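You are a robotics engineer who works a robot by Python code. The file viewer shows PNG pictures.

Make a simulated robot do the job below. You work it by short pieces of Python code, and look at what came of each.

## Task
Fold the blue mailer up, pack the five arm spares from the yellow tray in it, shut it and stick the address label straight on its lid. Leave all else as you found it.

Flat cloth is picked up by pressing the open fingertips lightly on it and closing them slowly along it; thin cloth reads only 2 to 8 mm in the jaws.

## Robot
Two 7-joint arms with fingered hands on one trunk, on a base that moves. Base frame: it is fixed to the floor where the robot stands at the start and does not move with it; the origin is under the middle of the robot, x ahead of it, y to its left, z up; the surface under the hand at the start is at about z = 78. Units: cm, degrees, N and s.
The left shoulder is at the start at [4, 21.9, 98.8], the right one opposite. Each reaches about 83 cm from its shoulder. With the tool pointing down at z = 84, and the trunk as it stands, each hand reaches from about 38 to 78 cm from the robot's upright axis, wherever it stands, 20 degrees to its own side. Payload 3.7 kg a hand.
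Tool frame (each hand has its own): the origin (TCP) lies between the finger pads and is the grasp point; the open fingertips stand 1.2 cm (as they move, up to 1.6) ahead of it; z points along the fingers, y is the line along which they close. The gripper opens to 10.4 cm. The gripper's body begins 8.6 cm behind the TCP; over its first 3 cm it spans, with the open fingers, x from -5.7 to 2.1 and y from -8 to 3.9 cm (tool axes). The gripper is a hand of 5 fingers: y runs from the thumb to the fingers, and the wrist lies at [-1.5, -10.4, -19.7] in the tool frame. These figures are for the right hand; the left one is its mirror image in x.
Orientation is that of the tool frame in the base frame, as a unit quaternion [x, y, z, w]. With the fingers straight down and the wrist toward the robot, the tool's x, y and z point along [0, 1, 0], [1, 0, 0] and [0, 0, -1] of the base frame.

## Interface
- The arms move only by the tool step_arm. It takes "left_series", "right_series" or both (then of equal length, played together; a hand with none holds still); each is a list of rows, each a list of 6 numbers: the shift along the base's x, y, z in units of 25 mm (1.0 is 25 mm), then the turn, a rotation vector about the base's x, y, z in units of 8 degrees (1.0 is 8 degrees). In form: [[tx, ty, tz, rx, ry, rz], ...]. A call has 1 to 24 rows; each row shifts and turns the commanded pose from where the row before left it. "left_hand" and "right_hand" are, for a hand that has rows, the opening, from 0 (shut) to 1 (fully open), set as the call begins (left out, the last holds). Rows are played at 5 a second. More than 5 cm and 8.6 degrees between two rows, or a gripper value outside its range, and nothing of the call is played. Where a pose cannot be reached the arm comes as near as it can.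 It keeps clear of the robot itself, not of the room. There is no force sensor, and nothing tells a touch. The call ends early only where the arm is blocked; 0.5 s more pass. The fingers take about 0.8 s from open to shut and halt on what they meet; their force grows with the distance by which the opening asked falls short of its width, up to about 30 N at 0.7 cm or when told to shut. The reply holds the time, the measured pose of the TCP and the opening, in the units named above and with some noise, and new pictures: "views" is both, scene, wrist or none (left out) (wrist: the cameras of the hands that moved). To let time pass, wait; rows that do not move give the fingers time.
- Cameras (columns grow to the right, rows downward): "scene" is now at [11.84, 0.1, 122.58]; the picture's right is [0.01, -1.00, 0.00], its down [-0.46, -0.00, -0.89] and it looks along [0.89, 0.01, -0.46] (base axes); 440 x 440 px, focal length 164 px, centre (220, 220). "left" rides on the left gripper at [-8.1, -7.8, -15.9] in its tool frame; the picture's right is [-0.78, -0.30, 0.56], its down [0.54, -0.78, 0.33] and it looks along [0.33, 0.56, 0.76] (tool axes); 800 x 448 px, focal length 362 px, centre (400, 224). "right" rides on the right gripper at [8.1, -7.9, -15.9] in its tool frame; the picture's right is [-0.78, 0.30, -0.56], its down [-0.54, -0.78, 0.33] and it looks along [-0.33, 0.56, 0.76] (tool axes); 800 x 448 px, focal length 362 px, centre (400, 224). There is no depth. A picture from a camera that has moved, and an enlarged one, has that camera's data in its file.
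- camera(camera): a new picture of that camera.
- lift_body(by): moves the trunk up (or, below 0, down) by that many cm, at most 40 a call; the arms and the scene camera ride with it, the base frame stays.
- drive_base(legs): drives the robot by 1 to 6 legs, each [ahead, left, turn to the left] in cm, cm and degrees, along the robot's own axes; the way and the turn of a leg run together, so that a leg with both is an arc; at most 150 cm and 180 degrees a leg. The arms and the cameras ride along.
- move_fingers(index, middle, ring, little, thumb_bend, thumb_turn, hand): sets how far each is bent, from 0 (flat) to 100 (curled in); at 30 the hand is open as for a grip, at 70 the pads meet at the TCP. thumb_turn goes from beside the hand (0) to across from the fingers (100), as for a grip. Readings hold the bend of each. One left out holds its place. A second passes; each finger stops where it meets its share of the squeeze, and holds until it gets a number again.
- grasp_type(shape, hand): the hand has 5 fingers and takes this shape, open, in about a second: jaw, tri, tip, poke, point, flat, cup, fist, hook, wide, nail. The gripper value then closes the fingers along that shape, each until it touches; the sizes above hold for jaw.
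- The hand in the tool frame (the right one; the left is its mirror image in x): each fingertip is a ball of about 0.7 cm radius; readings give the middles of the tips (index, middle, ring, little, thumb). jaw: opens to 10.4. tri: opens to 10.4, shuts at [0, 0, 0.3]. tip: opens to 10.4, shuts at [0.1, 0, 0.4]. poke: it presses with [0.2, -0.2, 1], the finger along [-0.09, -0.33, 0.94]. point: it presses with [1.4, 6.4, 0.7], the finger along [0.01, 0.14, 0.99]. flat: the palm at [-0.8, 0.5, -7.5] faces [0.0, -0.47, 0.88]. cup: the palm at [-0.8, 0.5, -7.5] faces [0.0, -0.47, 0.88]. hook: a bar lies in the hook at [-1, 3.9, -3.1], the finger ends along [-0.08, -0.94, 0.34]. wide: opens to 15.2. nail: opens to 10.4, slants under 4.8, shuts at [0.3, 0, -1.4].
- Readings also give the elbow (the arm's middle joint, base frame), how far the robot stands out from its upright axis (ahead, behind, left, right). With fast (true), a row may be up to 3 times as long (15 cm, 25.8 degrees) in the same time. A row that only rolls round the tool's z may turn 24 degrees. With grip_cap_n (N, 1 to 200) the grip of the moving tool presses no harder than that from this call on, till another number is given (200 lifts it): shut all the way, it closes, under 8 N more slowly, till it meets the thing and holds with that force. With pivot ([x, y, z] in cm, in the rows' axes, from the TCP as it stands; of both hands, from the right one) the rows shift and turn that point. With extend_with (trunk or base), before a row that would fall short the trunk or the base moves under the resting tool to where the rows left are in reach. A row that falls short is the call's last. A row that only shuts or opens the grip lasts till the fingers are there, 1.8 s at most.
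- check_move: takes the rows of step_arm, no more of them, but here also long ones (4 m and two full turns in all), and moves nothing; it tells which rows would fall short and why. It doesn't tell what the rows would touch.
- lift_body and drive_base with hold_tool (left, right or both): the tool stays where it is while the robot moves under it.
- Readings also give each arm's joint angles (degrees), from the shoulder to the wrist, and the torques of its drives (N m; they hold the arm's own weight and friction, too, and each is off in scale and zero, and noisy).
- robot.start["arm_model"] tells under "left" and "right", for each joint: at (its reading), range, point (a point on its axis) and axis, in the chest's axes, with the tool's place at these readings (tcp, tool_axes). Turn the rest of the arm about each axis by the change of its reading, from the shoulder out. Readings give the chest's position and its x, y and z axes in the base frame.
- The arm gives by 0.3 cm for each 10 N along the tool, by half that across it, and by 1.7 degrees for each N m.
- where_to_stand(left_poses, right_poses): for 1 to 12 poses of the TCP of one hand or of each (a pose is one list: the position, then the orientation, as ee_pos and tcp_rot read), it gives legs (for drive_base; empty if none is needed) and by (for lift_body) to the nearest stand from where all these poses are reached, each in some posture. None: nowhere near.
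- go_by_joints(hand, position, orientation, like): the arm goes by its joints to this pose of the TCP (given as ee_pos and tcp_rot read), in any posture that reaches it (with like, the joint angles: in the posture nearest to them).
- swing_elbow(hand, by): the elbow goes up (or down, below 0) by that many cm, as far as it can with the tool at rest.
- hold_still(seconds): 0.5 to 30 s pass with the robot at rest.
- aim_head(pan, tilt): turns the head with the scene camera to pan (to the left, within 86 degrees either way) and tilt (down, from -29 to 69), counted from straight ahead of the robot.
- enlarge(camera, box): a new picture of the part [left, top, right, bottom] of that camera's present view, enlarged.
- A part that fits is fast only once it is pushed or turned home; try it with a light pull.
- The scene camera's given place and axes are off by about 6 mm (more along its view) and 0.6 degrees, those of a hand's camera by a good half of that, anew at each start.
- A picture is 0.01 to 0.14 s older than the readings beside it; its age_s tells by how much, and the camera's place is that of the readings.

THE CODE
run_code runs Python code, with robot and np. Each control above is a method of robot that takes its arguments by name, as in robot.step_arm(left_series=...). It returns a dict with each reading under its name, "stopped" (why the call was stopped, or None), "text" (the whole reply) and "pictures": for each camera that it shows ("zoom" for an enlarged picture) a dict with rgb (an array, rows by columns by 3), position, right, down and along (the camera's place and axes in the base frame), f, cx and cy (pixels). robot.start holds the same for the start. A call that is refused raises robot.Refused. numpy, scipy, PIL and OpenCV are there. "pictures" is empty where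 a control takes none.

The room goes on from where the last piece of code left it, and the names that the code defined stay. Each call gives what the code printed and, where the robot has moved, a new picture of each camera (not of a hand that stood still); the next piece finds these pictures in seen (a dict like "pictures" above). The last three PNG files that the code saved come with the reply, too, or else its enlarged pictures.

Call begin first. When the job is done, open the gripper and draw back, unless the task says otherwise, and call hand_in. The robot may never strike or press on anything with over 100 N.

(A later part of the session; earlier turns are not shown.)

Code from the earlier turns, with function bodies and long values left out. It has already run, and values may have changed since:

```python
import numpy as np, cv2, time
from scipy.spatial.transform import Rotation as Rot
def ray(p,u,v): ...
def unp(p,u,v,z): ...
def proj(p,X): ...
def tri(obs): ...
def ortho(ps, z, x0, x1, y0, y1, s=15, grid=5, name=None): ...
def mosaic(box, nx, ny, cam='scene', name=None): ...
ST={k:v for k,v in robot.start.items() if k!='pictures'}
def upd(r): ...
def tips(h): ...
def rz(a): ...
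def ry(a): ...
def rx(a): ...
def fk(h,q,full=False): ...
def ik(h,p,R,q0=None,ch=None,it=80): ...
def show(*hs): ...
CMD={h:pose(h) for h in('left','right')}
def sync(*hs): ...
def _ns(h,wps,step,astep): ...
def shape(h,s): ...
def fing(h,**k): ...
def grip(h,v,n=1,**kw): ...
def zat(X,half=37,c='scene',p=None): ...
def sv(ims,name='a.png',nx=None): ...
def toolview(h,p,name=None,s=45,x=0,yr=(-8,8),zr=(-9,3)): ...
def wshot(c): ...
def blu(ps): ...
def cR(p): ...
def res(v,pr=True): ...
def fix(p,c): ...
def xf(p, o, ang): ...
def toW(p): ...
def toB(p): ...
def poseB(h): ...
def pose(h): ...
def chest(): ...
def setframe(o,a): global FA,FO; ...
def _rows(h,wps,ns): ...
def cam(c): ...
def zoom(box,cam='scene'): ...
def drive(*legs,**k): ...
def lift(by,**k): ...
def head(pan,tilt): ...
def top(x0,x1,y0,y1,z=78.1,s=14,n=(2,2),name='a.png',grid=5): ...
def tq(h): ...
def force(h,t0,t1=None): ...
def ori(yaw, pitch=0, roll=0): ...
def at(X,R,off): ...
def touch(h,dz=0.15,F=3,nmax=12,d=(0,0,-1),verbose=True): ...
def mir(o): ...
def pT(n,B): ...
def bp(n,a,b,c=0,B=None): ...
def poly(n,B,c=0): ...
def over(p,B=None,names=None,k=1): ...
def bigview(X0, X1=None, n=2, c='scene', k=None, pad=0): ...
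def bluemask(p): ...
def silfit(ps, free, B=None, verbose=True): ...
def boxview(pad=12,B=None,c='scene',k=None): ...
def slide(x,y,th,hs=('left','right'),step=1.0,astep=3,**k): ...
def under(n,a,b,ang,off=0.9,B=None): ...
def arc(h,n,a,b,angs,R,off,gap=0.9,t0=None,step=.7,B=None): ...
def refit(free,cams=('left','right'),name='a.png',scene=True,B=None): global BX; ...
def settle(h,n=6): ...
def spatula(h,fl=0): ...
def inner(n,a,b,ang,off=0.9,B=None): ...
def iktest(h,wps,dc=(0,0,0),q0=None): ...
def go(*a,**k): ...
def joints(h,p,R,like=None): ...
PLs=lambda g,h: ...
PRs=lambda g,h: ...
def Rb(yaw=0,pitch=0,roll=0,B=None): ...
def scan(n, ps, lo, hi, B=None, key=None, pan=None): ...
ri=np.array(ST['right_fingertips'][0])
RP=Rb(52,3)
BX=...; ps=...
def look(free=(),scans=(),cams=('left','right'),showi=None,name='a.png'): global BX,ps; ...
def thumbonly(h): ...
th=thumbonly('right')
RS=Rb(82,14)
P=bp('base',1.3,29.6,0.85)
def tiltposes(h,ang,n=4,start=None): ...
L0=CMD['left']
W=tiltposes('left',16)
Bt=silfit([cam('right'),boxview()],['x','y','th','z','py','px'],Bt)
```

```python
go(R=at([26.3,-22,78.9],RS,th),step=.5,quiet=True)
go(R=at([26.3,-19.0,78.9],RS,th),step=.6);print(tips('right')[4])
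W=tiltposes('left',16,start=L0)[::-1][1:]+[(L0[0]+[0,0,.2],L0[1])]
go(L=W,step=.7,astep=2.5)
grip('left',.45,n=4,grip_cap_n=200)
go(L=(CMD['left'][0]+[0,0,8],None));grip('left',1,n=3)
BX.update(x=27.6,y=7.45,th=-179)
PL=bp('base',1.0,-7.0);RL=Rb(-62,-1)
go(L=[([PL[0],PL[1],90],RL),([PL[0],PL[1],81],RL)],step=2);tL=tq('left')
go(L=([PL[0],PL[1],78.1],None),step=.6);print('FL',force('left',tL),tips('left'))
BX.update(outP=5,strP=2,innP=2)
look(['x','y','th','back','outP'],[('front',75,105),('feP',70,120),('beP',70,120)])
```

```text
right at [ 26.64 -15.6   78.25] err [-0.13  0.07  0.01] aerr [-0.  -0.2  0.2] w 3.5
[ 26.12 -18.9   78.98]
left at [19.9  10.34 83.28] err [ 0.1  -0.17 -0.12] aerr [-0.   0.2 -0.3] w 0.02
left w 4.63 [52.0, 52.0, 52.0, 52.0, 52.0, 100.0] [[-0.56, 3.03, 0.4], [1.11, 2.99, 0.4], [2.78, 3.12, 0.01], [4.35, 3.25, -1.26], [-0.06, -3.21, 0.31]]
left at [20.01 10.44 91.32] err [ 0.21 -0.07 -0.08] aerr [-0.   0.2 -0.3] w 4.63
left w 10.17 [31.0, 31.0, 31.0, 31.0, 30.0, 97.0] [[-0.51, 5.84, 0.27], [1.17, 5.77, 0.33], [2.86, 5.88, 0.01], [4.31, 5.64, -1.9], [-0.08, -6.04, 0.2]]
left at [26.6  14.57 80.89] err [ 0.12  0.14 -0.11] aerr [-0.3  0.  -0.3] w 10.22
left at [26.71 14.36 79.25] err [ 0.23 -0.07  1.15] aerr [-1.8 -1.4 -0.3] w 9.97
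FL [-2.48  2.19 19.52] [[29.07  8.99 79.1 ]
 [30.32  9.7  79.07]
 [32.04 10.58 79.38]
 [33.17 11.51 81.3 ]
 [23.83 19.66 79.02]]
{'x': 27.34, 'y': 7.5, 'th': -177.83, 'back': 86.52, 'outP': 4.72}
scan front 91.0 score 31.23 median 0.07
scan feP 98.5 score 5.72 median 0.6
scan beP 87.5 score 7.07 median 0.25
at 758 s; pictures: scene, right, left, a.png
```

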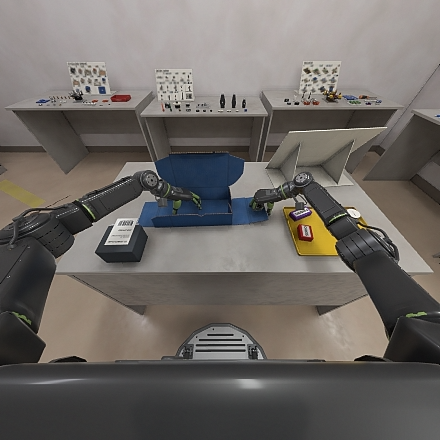

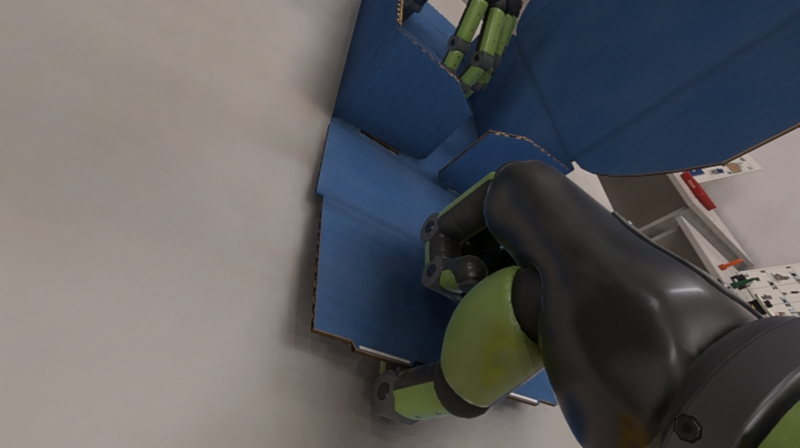

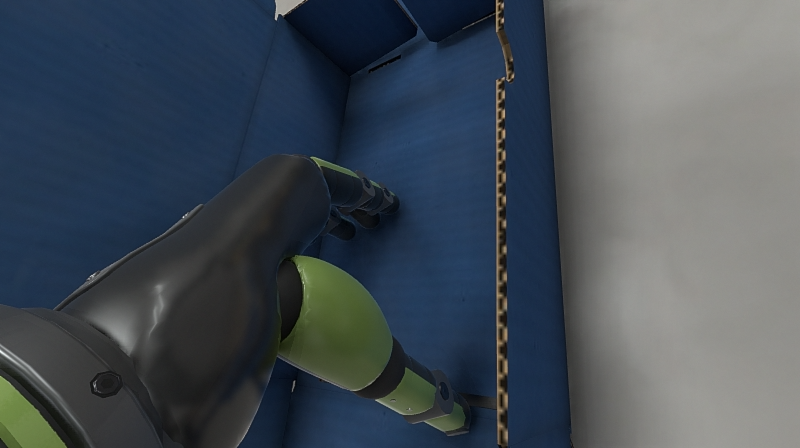

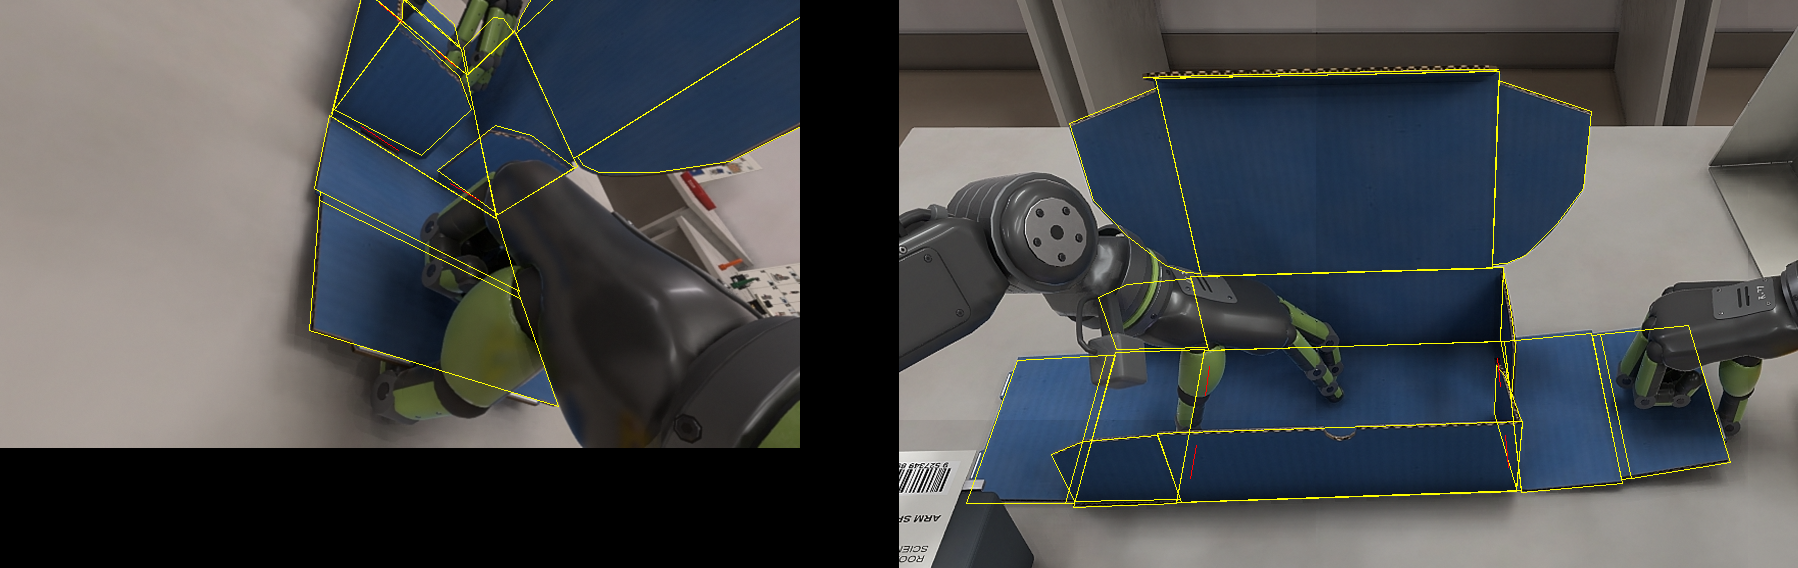

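```python
def sidept(s,o,s1,s2,l,a=2.0,gap=.9):
    sg=1 if s=='P' else -1
    return bp('inn'+s,a,sg*(20.35+l),-gap,dict(BX,**{'out'+s:o,'str'+s:s1,'inn'+s:s2}))
def sidemove(h,s,L,R,off,t0=None,a=2.0,step=1.0):
    for o,s1,s2,l in L:
        Rr=R(o+s1+s2) if callable(R) else R
        ok=go(**{h[0].upper():at(sidept(s,o,s1,s2,l,a),Rr,off)},step=step,quiet=True)
        print((o,s1,s2,l),'F',force(h,t0) if t0 is not None else '','err',pose(h)[0]-CMD[h][0])
        if not ok:return False
    BX.update({'out'+s:o,'str'+s:s1,'inn'+s:s2});return True
RS=Rb(82,14);t0=tq('right')
sidemove('right','P',[(8,3,3,6.0),(18,6,5,5.8),(30,9,7,5.4),(42,13,10,5.2),(55,18,14,5.0)],RS,th,t0)
look(['outP','strP','innP'])
```

```text
(8, 3, 3, 6.0) F [-0.78 -0.17  0.13] err [-0.3   0.12  0.09]
(18, 6, 5, 5.8) F [-1.32  0.22  0.06] err [-0.1  -0.01 -0.04]
(30, 9, 7, 5.4) F [-2.13 -1.67  0.68] err [-0.05  0.02 -0.03]
(42, 13, 10, 5.2) F [-2.13 -1.83  0.03] err [-0.13  0.08  0.08]
(55, 18, 14, 5.0) F [-2.57 -2.31 -0.64] err [0.03 0.11 0.02]
{'outP': 61.81, 'strP': -5.47, 'innP': 23.21}
at 770 s; pictures: scene, right, left, a.png
```

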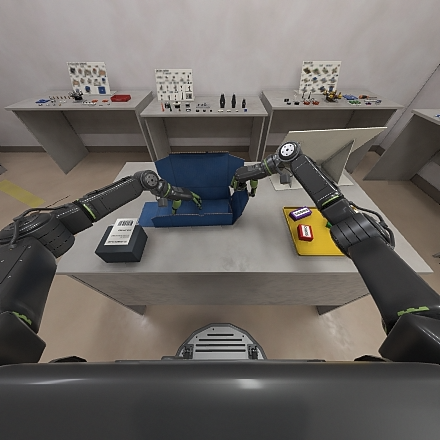

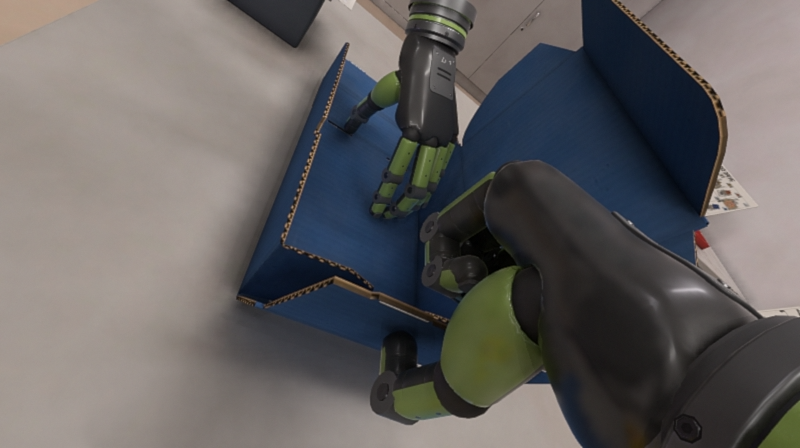

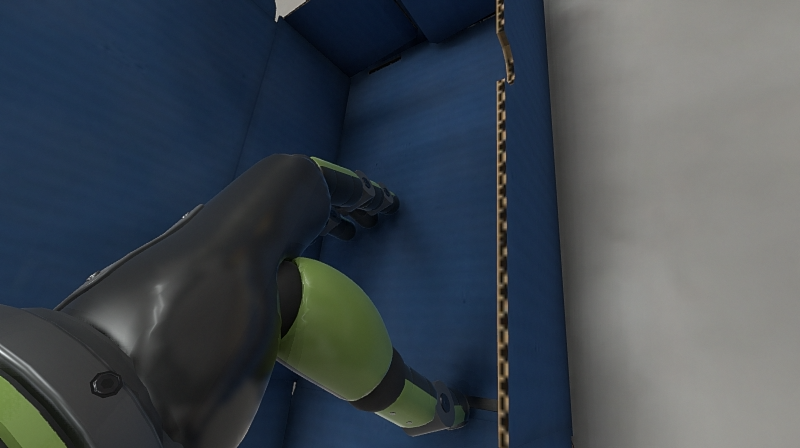

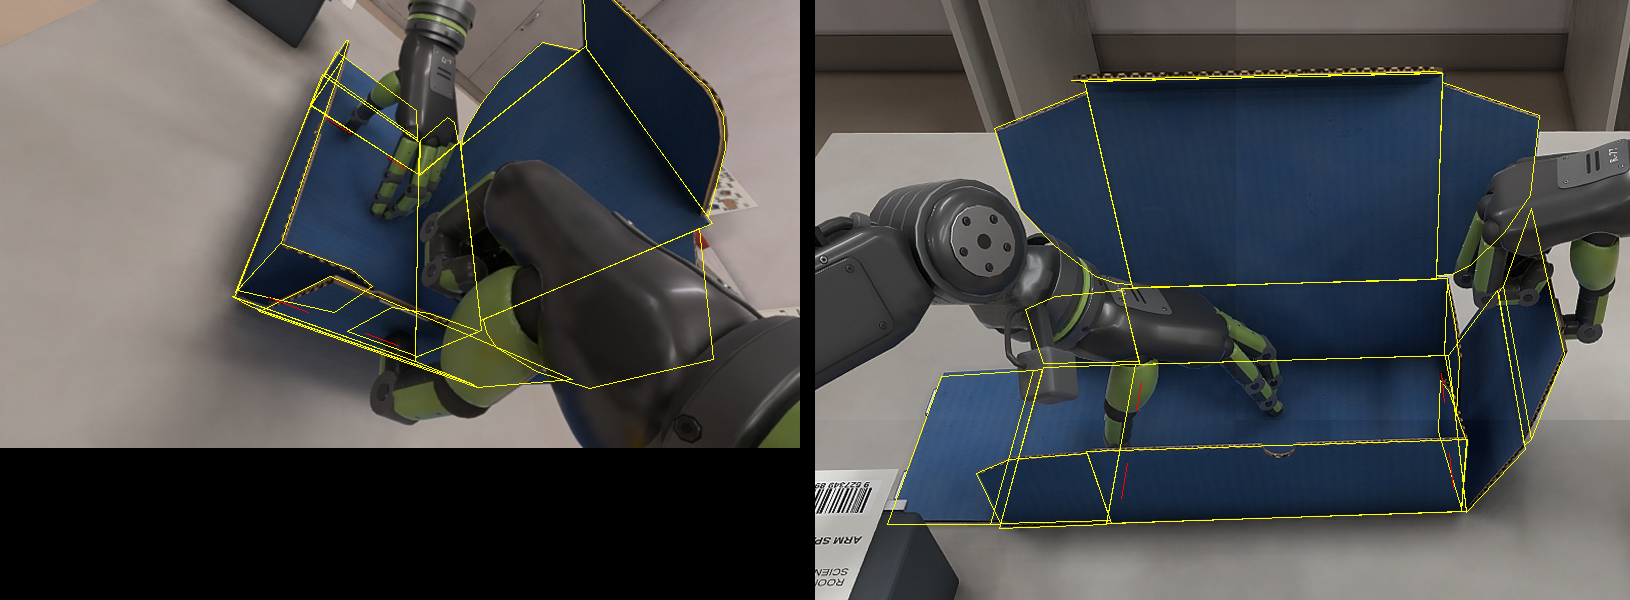

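```python
RS=Rb(84,14,-10)
sidemove('right','P',[(72,11,11,5.0),(82,13,13,5.0),(90,16,16,5.0),(90,24,24,5.0)],RS,th,t0,a=2.3)
look(['outP','strP','innP'])
```

```text
(72, 11, 11, 5.0) F [-3.66 -3.07  1.52] err [-0.04  0.01  0.06]
(82, 13, 13, 5.0) F [-4.47 -4.53  1.  ] err [-0.    0.1   0.04]
(90, 16, 16, 5.0) F [-4.9  -7.15  1.92] err [ 0.01 -0.15  0.06]
(90, 24, 24, 5.0) F [-5.38 -6.88  3.16] err [ 0.06 -0.07  0.12]
{'outP': 89.87, 'strP': 36.87, 'innP': 23.52}
at 781 s; pictures: scene, right, a.png
```

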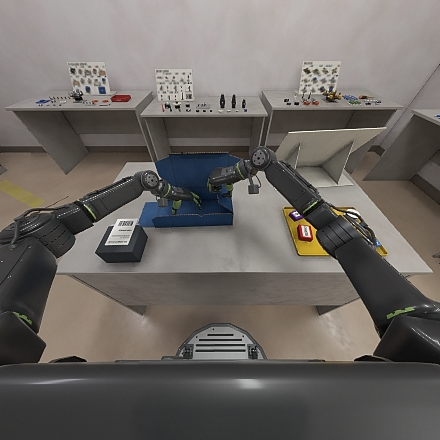

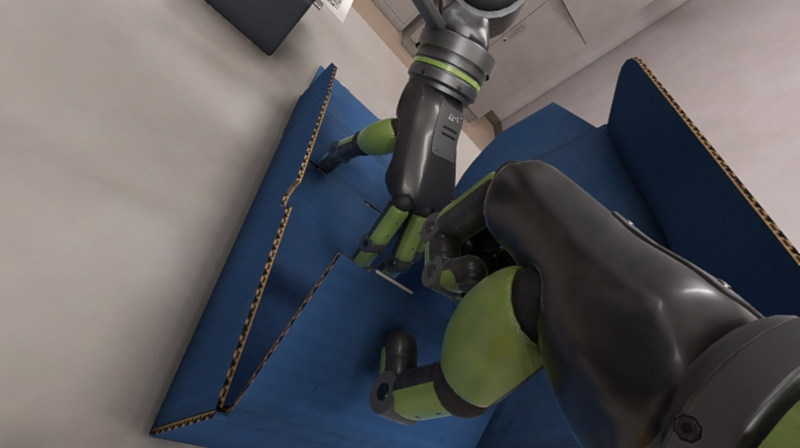

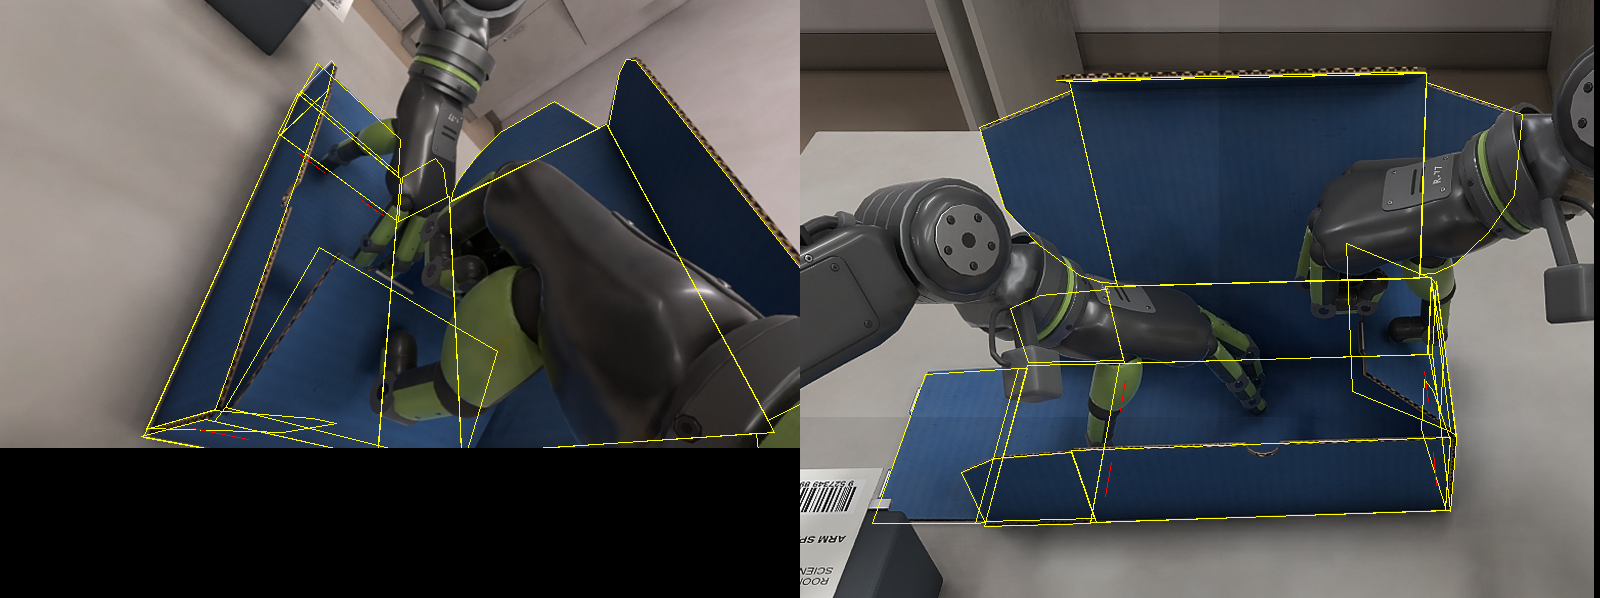

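```python
sidemove('right','P',[(90,33,30,5.0),(90,42,38,5.0),(90,52,46,5.0)],lambda t:Rb(86,14-(t-138)*14/50,-10),th,t0,a=2.3)
go(L=(CMD['left'][0]+[0,0,2.6],None),step=.6)
PL=bp('base',1.0,-11.0);RL=Rb(-62,-1)
go(L=([PL[0],PL[1],80.7],RL),step=1.5);tL=tq('left')
go(L=([PL[0],PL[1],78.1],None),step=.6);print('FL',force('left',tL))
look(['x','y','th','outP'],[('innP',20,70)])
```

```text
(90, 33, 30, 5.0) F [-4.61 -5.75  3.62] err [-0.    0.09  0.22]
(90, 42, 38, 5.0) F [-4.97 -6.15  4.15] err [0.02 0.03 0.22]
(90, 52, 46, 5.0) F [-3.71 -3.61  3.06] err [-0.11  0.03  0.1 ]
left at [26.35 14.47 80.7 ] err [-0.12  0.04  0.  ] aerr [-0.4  0.3 -0.3] w 9.7
left at [25.92 18.5  80.48] err [-0.    0.05 -0.22] aerr [-0.4  0.1 -0.1] w 9.7
left at [25.96 18.52 79.15] err [0.04 0.06 1.05] aerr [-1.9 -1.3 -0.1] w 10.01
FL [-2.22  1.2  19.44]
{'x': 27.42, 'y': 7.36, 'th': -178.04, 'outP': 90.76}
scan innP 48.0 score 4.16 median 1.05
at 792 s; pictures: scene, right, left, a.png
```

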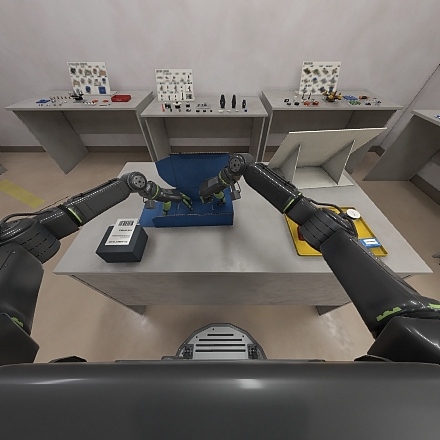

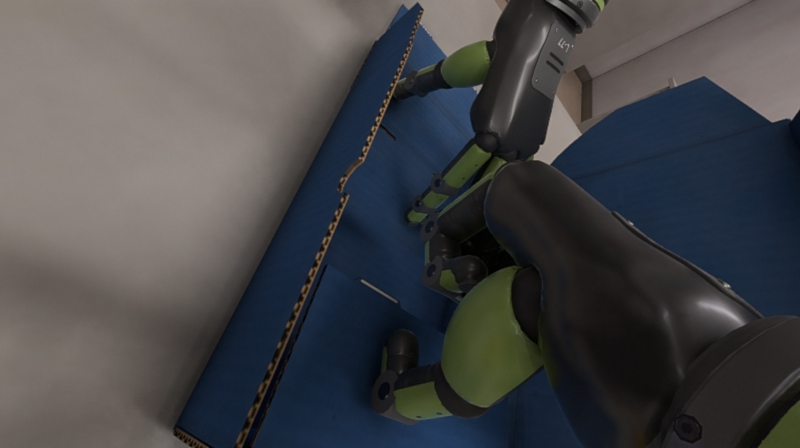

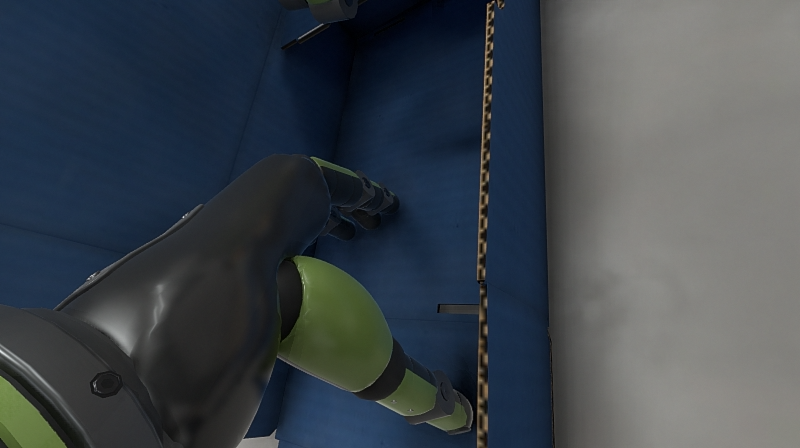

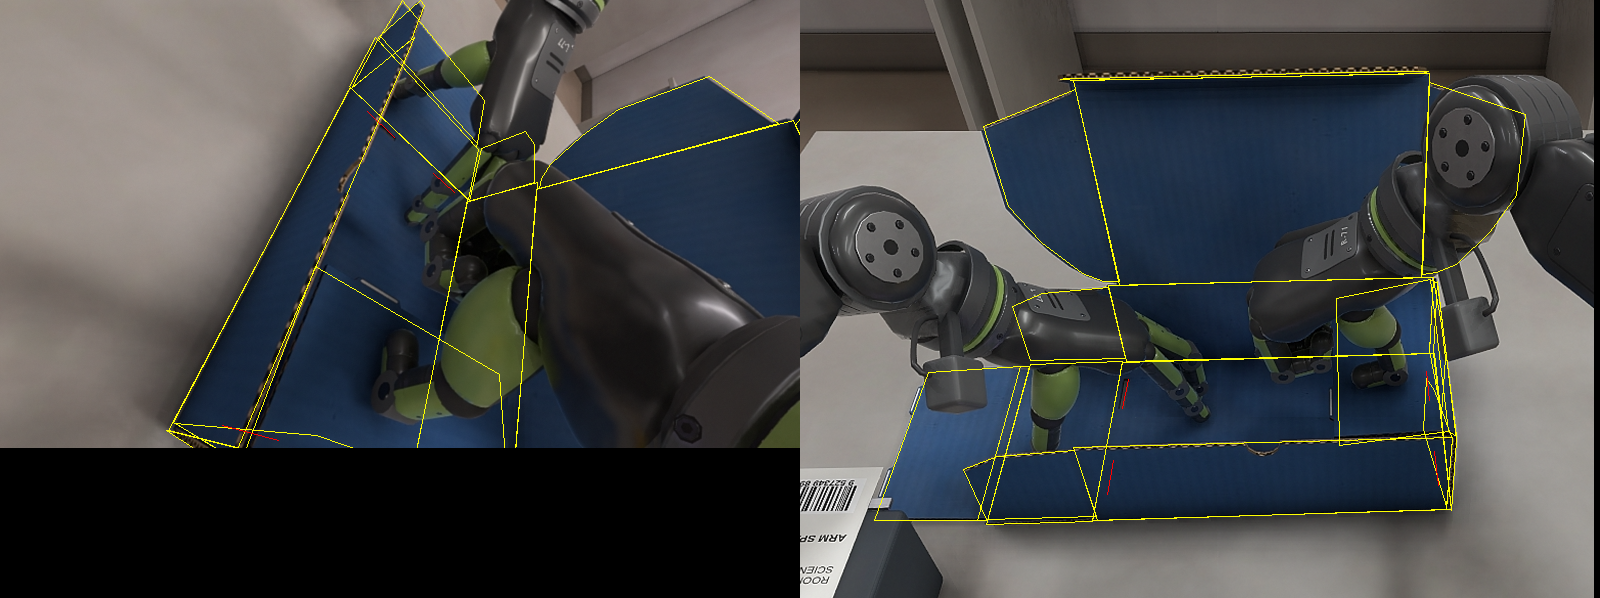

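```python
kn=np.array([0,-5.55,-2.15]);RS=Rb(88,0,-7);t0=tq('right')
def sidemove2(h,s,L,R,off,t0=None,a=2.0,step=.7,gap=1.0):
    for o,s1,s2,l in L:
        ok=go(**{h[0].upper():at(sidept(s,o,s1,s2,l,a,gap),R,off)},step=step,quiet=True)
        print((o,s1,s2,l),'F',force(h,t0) if t0 is not None else '','err',pose(h)[0]-CMD[h][0],ST[h+'_fingertips'][4])
        if not ok:return False
    BX.update({'out'+s:o,'str'+s:s1,'inn'+s:s2});return True
sidemove2('right','P',[(90,55,50,3.6),(90,62,56,4.5),(90,70,62,5.0),(90,76,69,5.0)],RS,kn,t0,a=1.8)
look(['outP'],[('innP',40,90)])
```

```text
(90, 55, 50, 3.6) F [-0.2  -0.12 -0.04] err [-0.09  0.05  0.14] [0.13, -2.97, -1.5]
(90, 62, 56, 4.5) F [ 0.49 -1.19  1.44] err [-0.2   0.05 -0.01] [0.15, -3.16, -1.43]
(90, 70, 62, 5.0) F [0.87 0.27 0.74] err [-0.13  0.03 -0.13] [0.06, -3.08, -1.49]
(90, 76, 69, 5.0) F [1.6  1.31 1.38] err [-0.03  0.06  0.01] [-0.01, -3.06, -1.53]
{'outP': 91.25}
scan innP 62.0 score 1.52 median 0.43
at 801 s; pictures: scene, right, left, a.png
```

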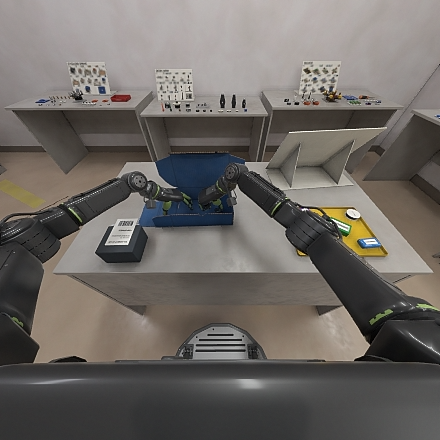

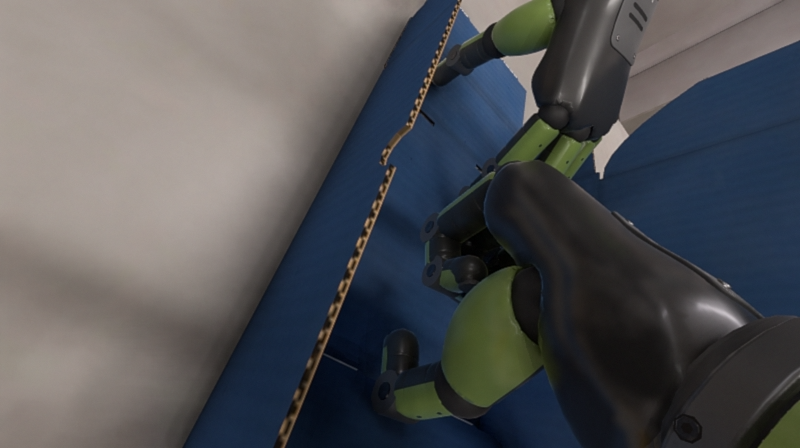

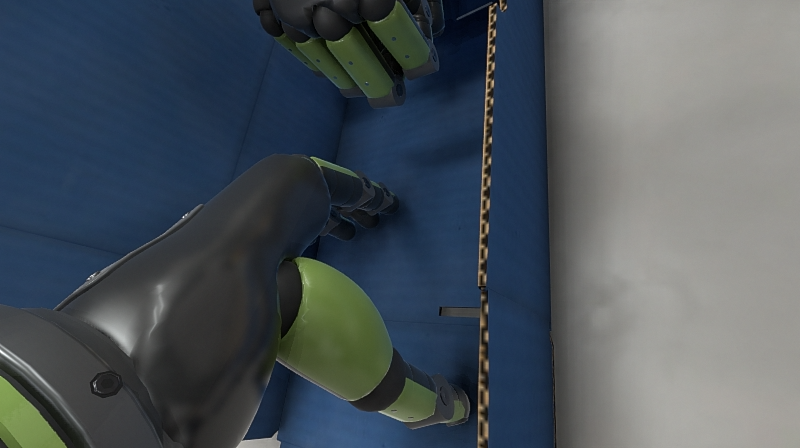

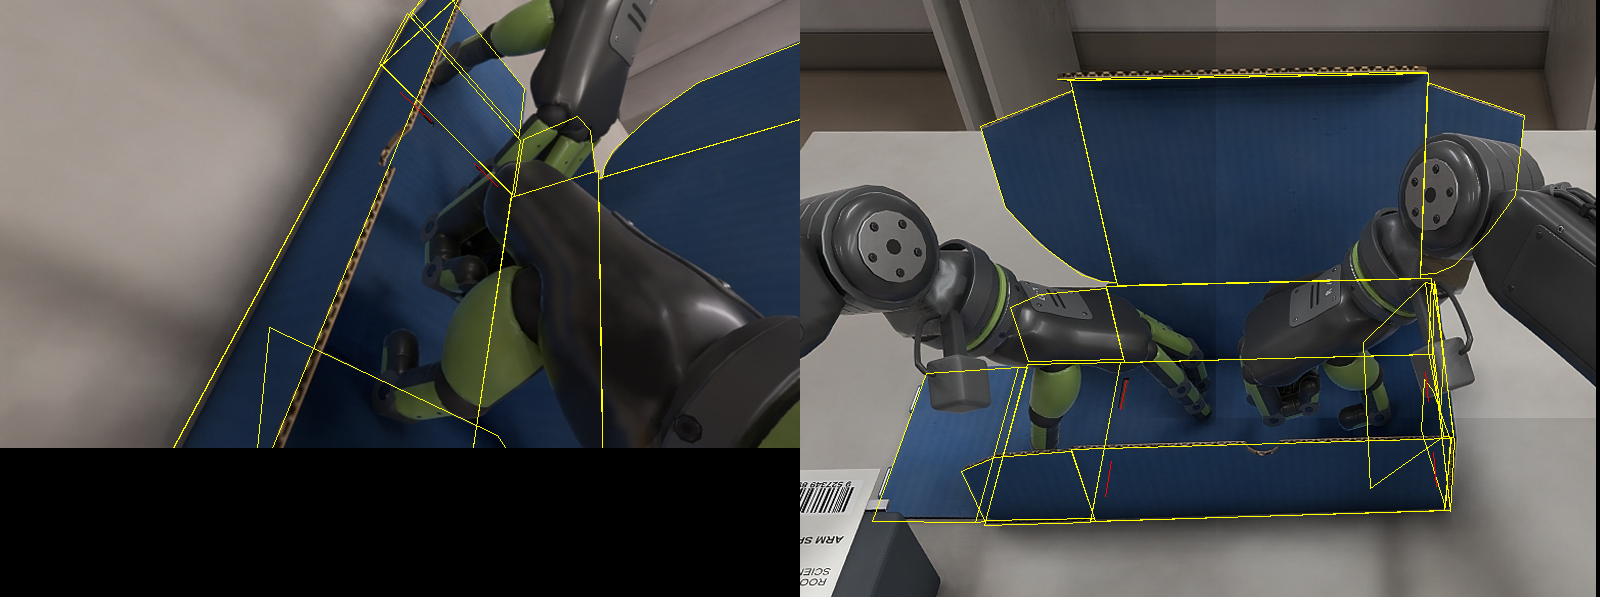

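```python
for tot in(153,160,166,171,176,180):
    sidemove2('right','P',[(90,tot/2+2,tot/2-2,5.0)],RS,kn,t0,a=1.8)
    if np.linalg.norm(force('right',t0))>14:break
look()
sv([zat(bp('base',-2,10,3),22)],'b.png')
```

```text
(90, 78.5, 74.5, 5.0) F [1.53 1.67 0.75] err [ 0.02 -0.06  0.03] [-0.01, -3.06, -1.53]
(90, 82.0, 78.0, 5.0) F [0.31 0.55 1.96] err [ 0.03  0.04 -0.07] [0.13, -2.96, -1.52]
(90, 85.0, 81.0, 5.0) F [ 0.71  1.94 -0.2 ] err [-0.12  0.05  0.05] [0.13, -2.96, -1.52]
(90, 87.5, 83.5, 5.0) F [-0.09  5.31  3.28] err [-0.03  0.32  0.2 ] [0.06, -2.83, -1.47]
(90, 90.0, 86.0, 5.0) F [-0.11  8.07  6.65] err [-0.2   0.43  0.45] [0.14, -2.61, -1.47]
(90, 92.0, 88.0, 5.0) F [-0.8   9.61  8.01] err [-0.11  0.49  0.62] [0.05, -2.52, -1.49]
at 815 s; pictures: scene, right, a.png, b.png
```

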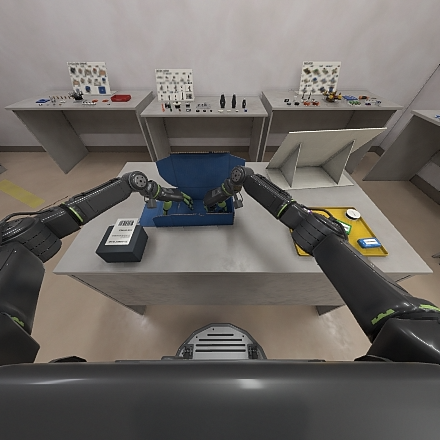

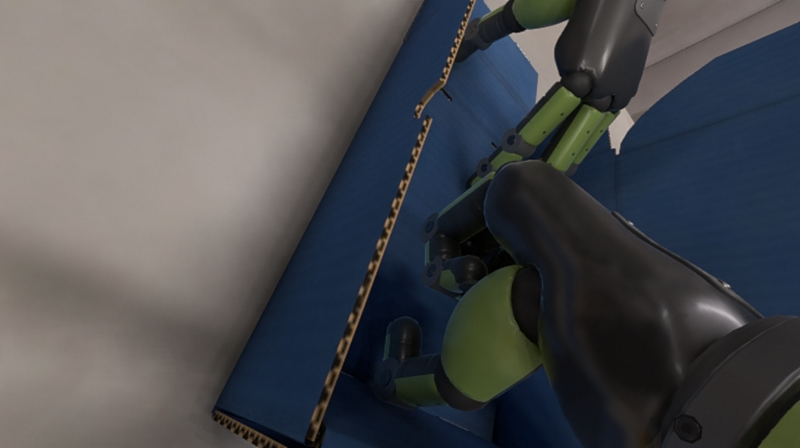

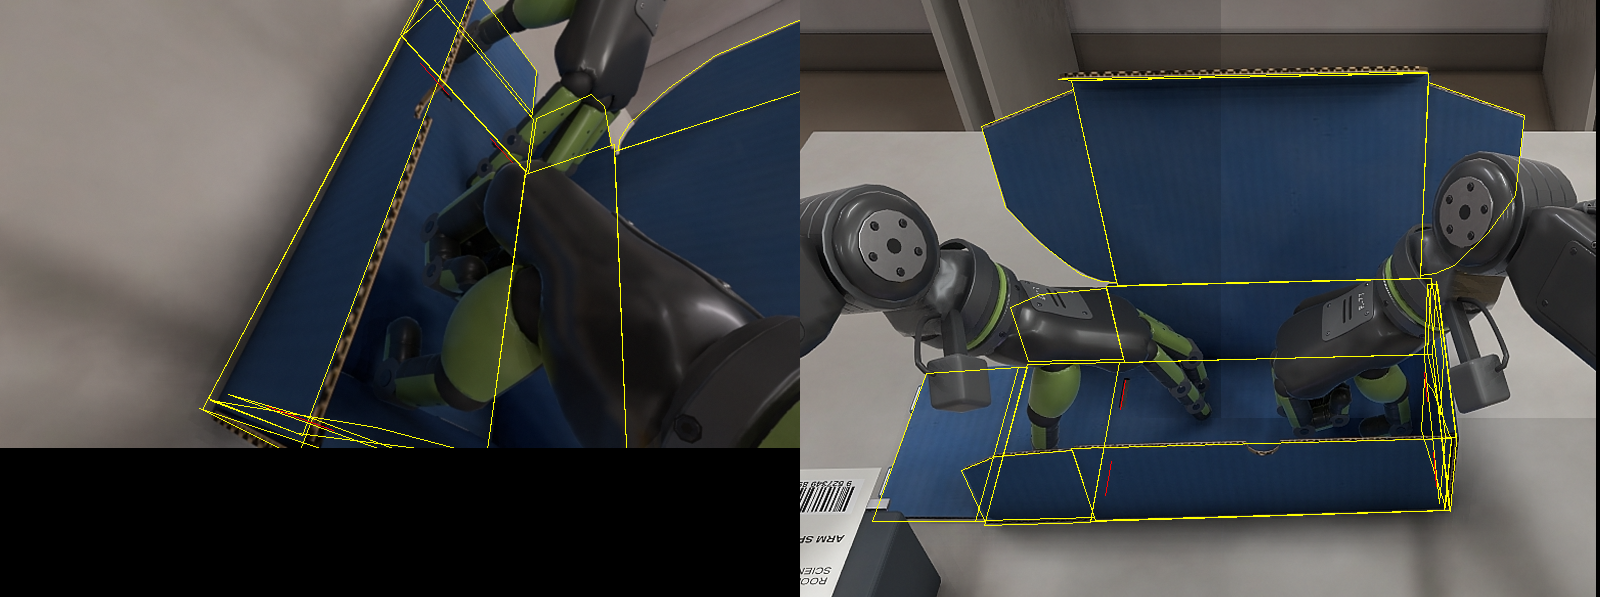

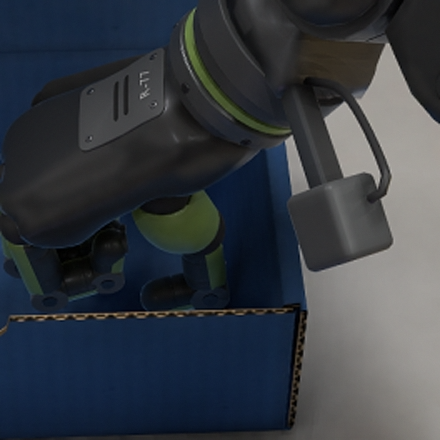

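```python
def br(p,g=.55,k=1):
    a=p['rgb'] if isinstance(p,dict) else np.array(p)
    a=(255*(a/255.)**g).astype(np.uint8)
    return cv2.resize(a,None,fx=k,fy=k,interpolation=cv2.INTER_CUBIC) if k!=1 else a
go(R=(CMD['right'][0]+[0,0,.7],None),step=.3);print(force('right',t0),ST['right_fingertips'][4])
z=zat(bp('base',-4,10.5,2),16);z2=zat(bp('base',4,11,0),70,'right')
z['rgb']=br(z);z2['rgb']=br(z2)
sv([br(z,1,1.5),br(over(z,names=['base','outP','innP']),1,1.5)]);sv([z2],'b.png')
```

```text
right at [26.23  2.45 78.96] err [-0.03  0.29  0.02] aerr [-0.2 -0.   0. ] w 3.13
[ 1.09  8.4  -1.48] [0.05, -2.47, -1.45]
at 821 s; pictures: scene, a.png, b.png
```

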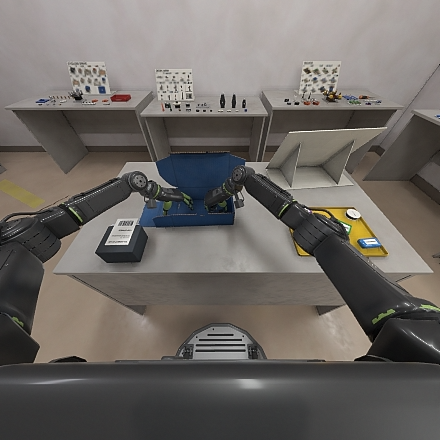

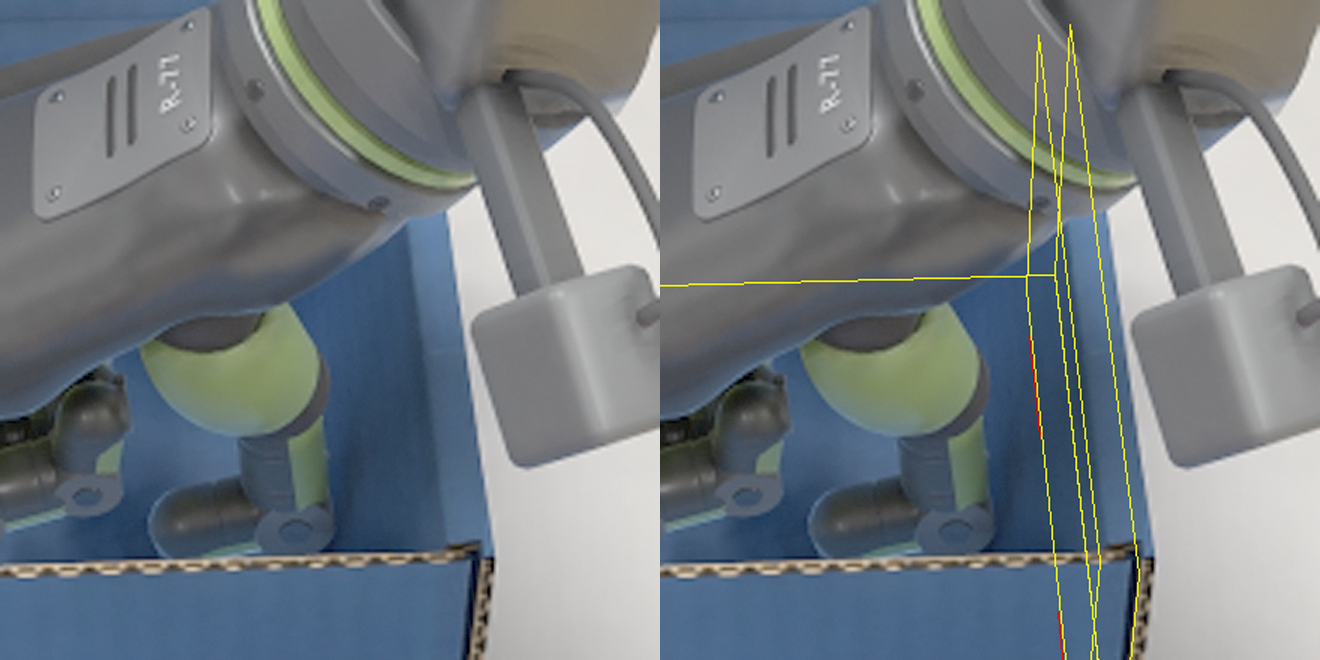

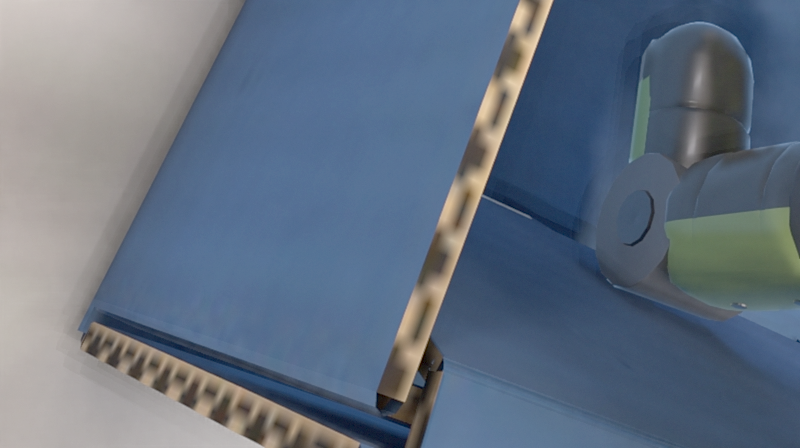

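```python
def toBox(P,B=None):
    R,t=pT('base',B or BX);return R.T@(np.array(P)-t)
print(toBox(unp(z2,510,208,78.25)),toBox(unp(z2,530,217,78.25)))
nbv=rz(BX['th'])@np.array([0,1,0.])
ims=[]
for i in range(5):
    go(R=(CMD['right'][0]+nbv*.3,None),quiet=True);f=force('right',t0)
    print(f,pose('right')[0]-CMD['right'][0],ST['right_fingertips'][4],toBox(tips('right')[4]))
    if i in(1,4) or np.linalg.norm(f)>17: z2=zat(bp('base',4,11,0),70,'right');ims.append(br(z2))
    if np.linalg.norm(f)>17:break
sv(ims)
```

```text
[2.87 9.5  0.1 ] [2.5 9.5 0.1]
[ 1.07 11.44 -0.44] [-0.11  0.44  0.02] [0.1, -2.21, -1.56] [1.81 7.22 2.35]
[ 1.9  10.94 -0.13] [-0.13  0.37  0.04] [0.1, -2.21, -1.56] [1.83 7.58 2.37]
[ 1.24 13.84 -0.43] [-0.05  0.53  0.03] [0.1, -2.18, -1.55] [1.73 7.7  2.35]
[ 2.39 12.55 -0.23] [-0.1   0.41  0.17] [0.1, -2.18, -1.55] [1.79 8.12 2.49]
[ 1.91 13.81  0.91] [-0.11  0.72  0.23] [0.09, -1.99, -1.62] [1.78 7.92 2.62]
at 830 s; pictures: scene, right, a.png
```

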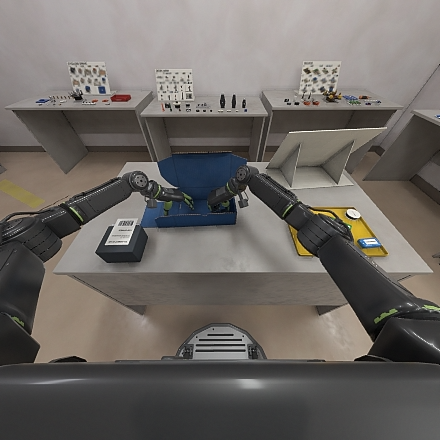

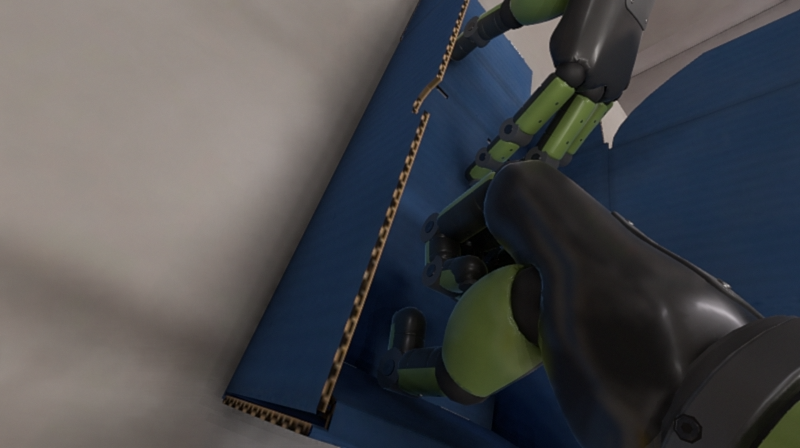

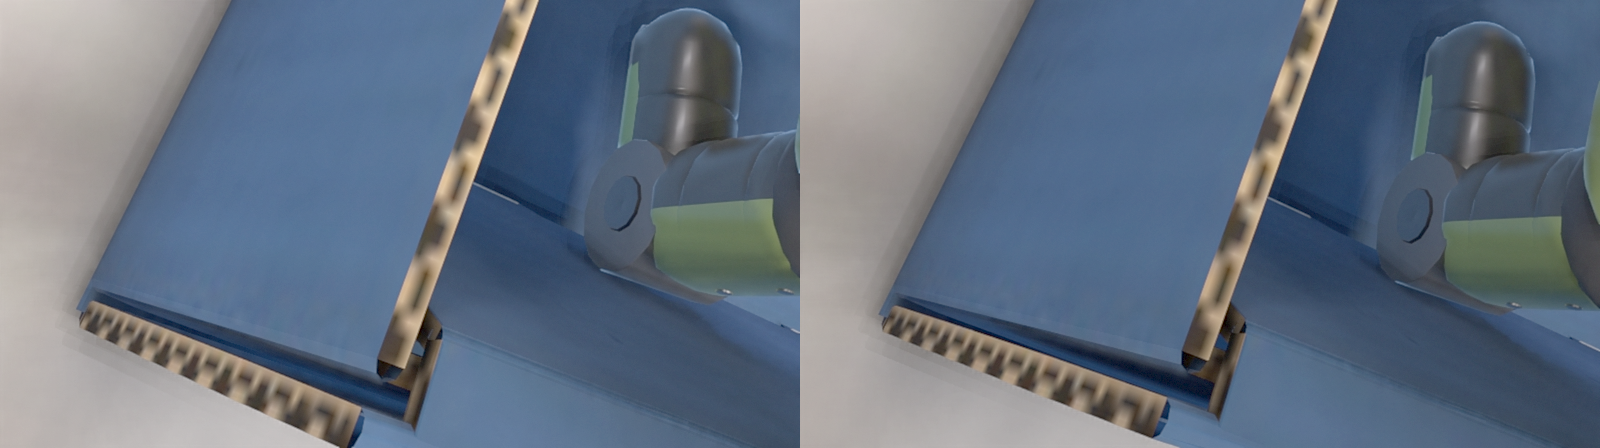

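```python
go(R=(CMD['right'][0]-nbv*1.6,None),step=.4);print(force('right',t0))
BX.update(strP=85,innP=78)
BX=silfit([cam('left'),cam('right'),boxview()],['x','y','th','back'])
sidemove2('right','P',[(90,80,75,5.0),(90,72,68,5.0),(90,62,58,5.0),(90,52,48,5.0)],RS,kn,t0,a=1.8)
go(R=[(CMD['right'][0]+[-2,0,4],None),([14,-16,94],Rb(70,0))],step=1.5)
look(['x','y','th','back','outP'],[('front',75,105)])
sv([br(zat(bp('base',0,9,4),24)),br(zat(bp('base',6,10,5),90,'right'))],'b.png')
```

```text
right at [26.03  2.   78.98] err [-0.22 -0.26  0.04] aerr [-0.2 -0.   0. ] w 3.4
[ 1.29  3.19 -0.85]
{'x': 27.57, 'y': 6.36, 'th': -176.97, 'back': 86.44}
(90, 80, 75, 5.0) F [ 1.33  0.71 -1.56] err [-0.06  0.02 -0.09] [0.06, -3.07, -1.51]
(90, 72, 68, 5.0) F [ 0.29  0.06 -1.38] err [-0.17  0.01  0.09] [0.06, -3.07, -1.51]
(90, 62, 58, 5.0) F [ 0.9   1.14 -2.01] err [-0.1  0.   0.1] [0.13, -3.13, -1.55]
(90, 52, 48, 5.0) F [ 0.66 -0.31 -1.53] err [ 0.01 -0.08  0.1 ] [0.13, -3.13, -1.55]
right at [ 13.89 -16.03  93.92] err [-0.11 -0.03 -0.08] aerr [0.1 0.2 0.1] w 3.51
{'x': 27.56, 'y': 6.34, 'th': -176.92, 'back': 86.56, 'outP': 86.12}
scan front 91.0 score 33.66 median 0.08
at 858 s; pictures: scene, right, a.png, b.png
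```

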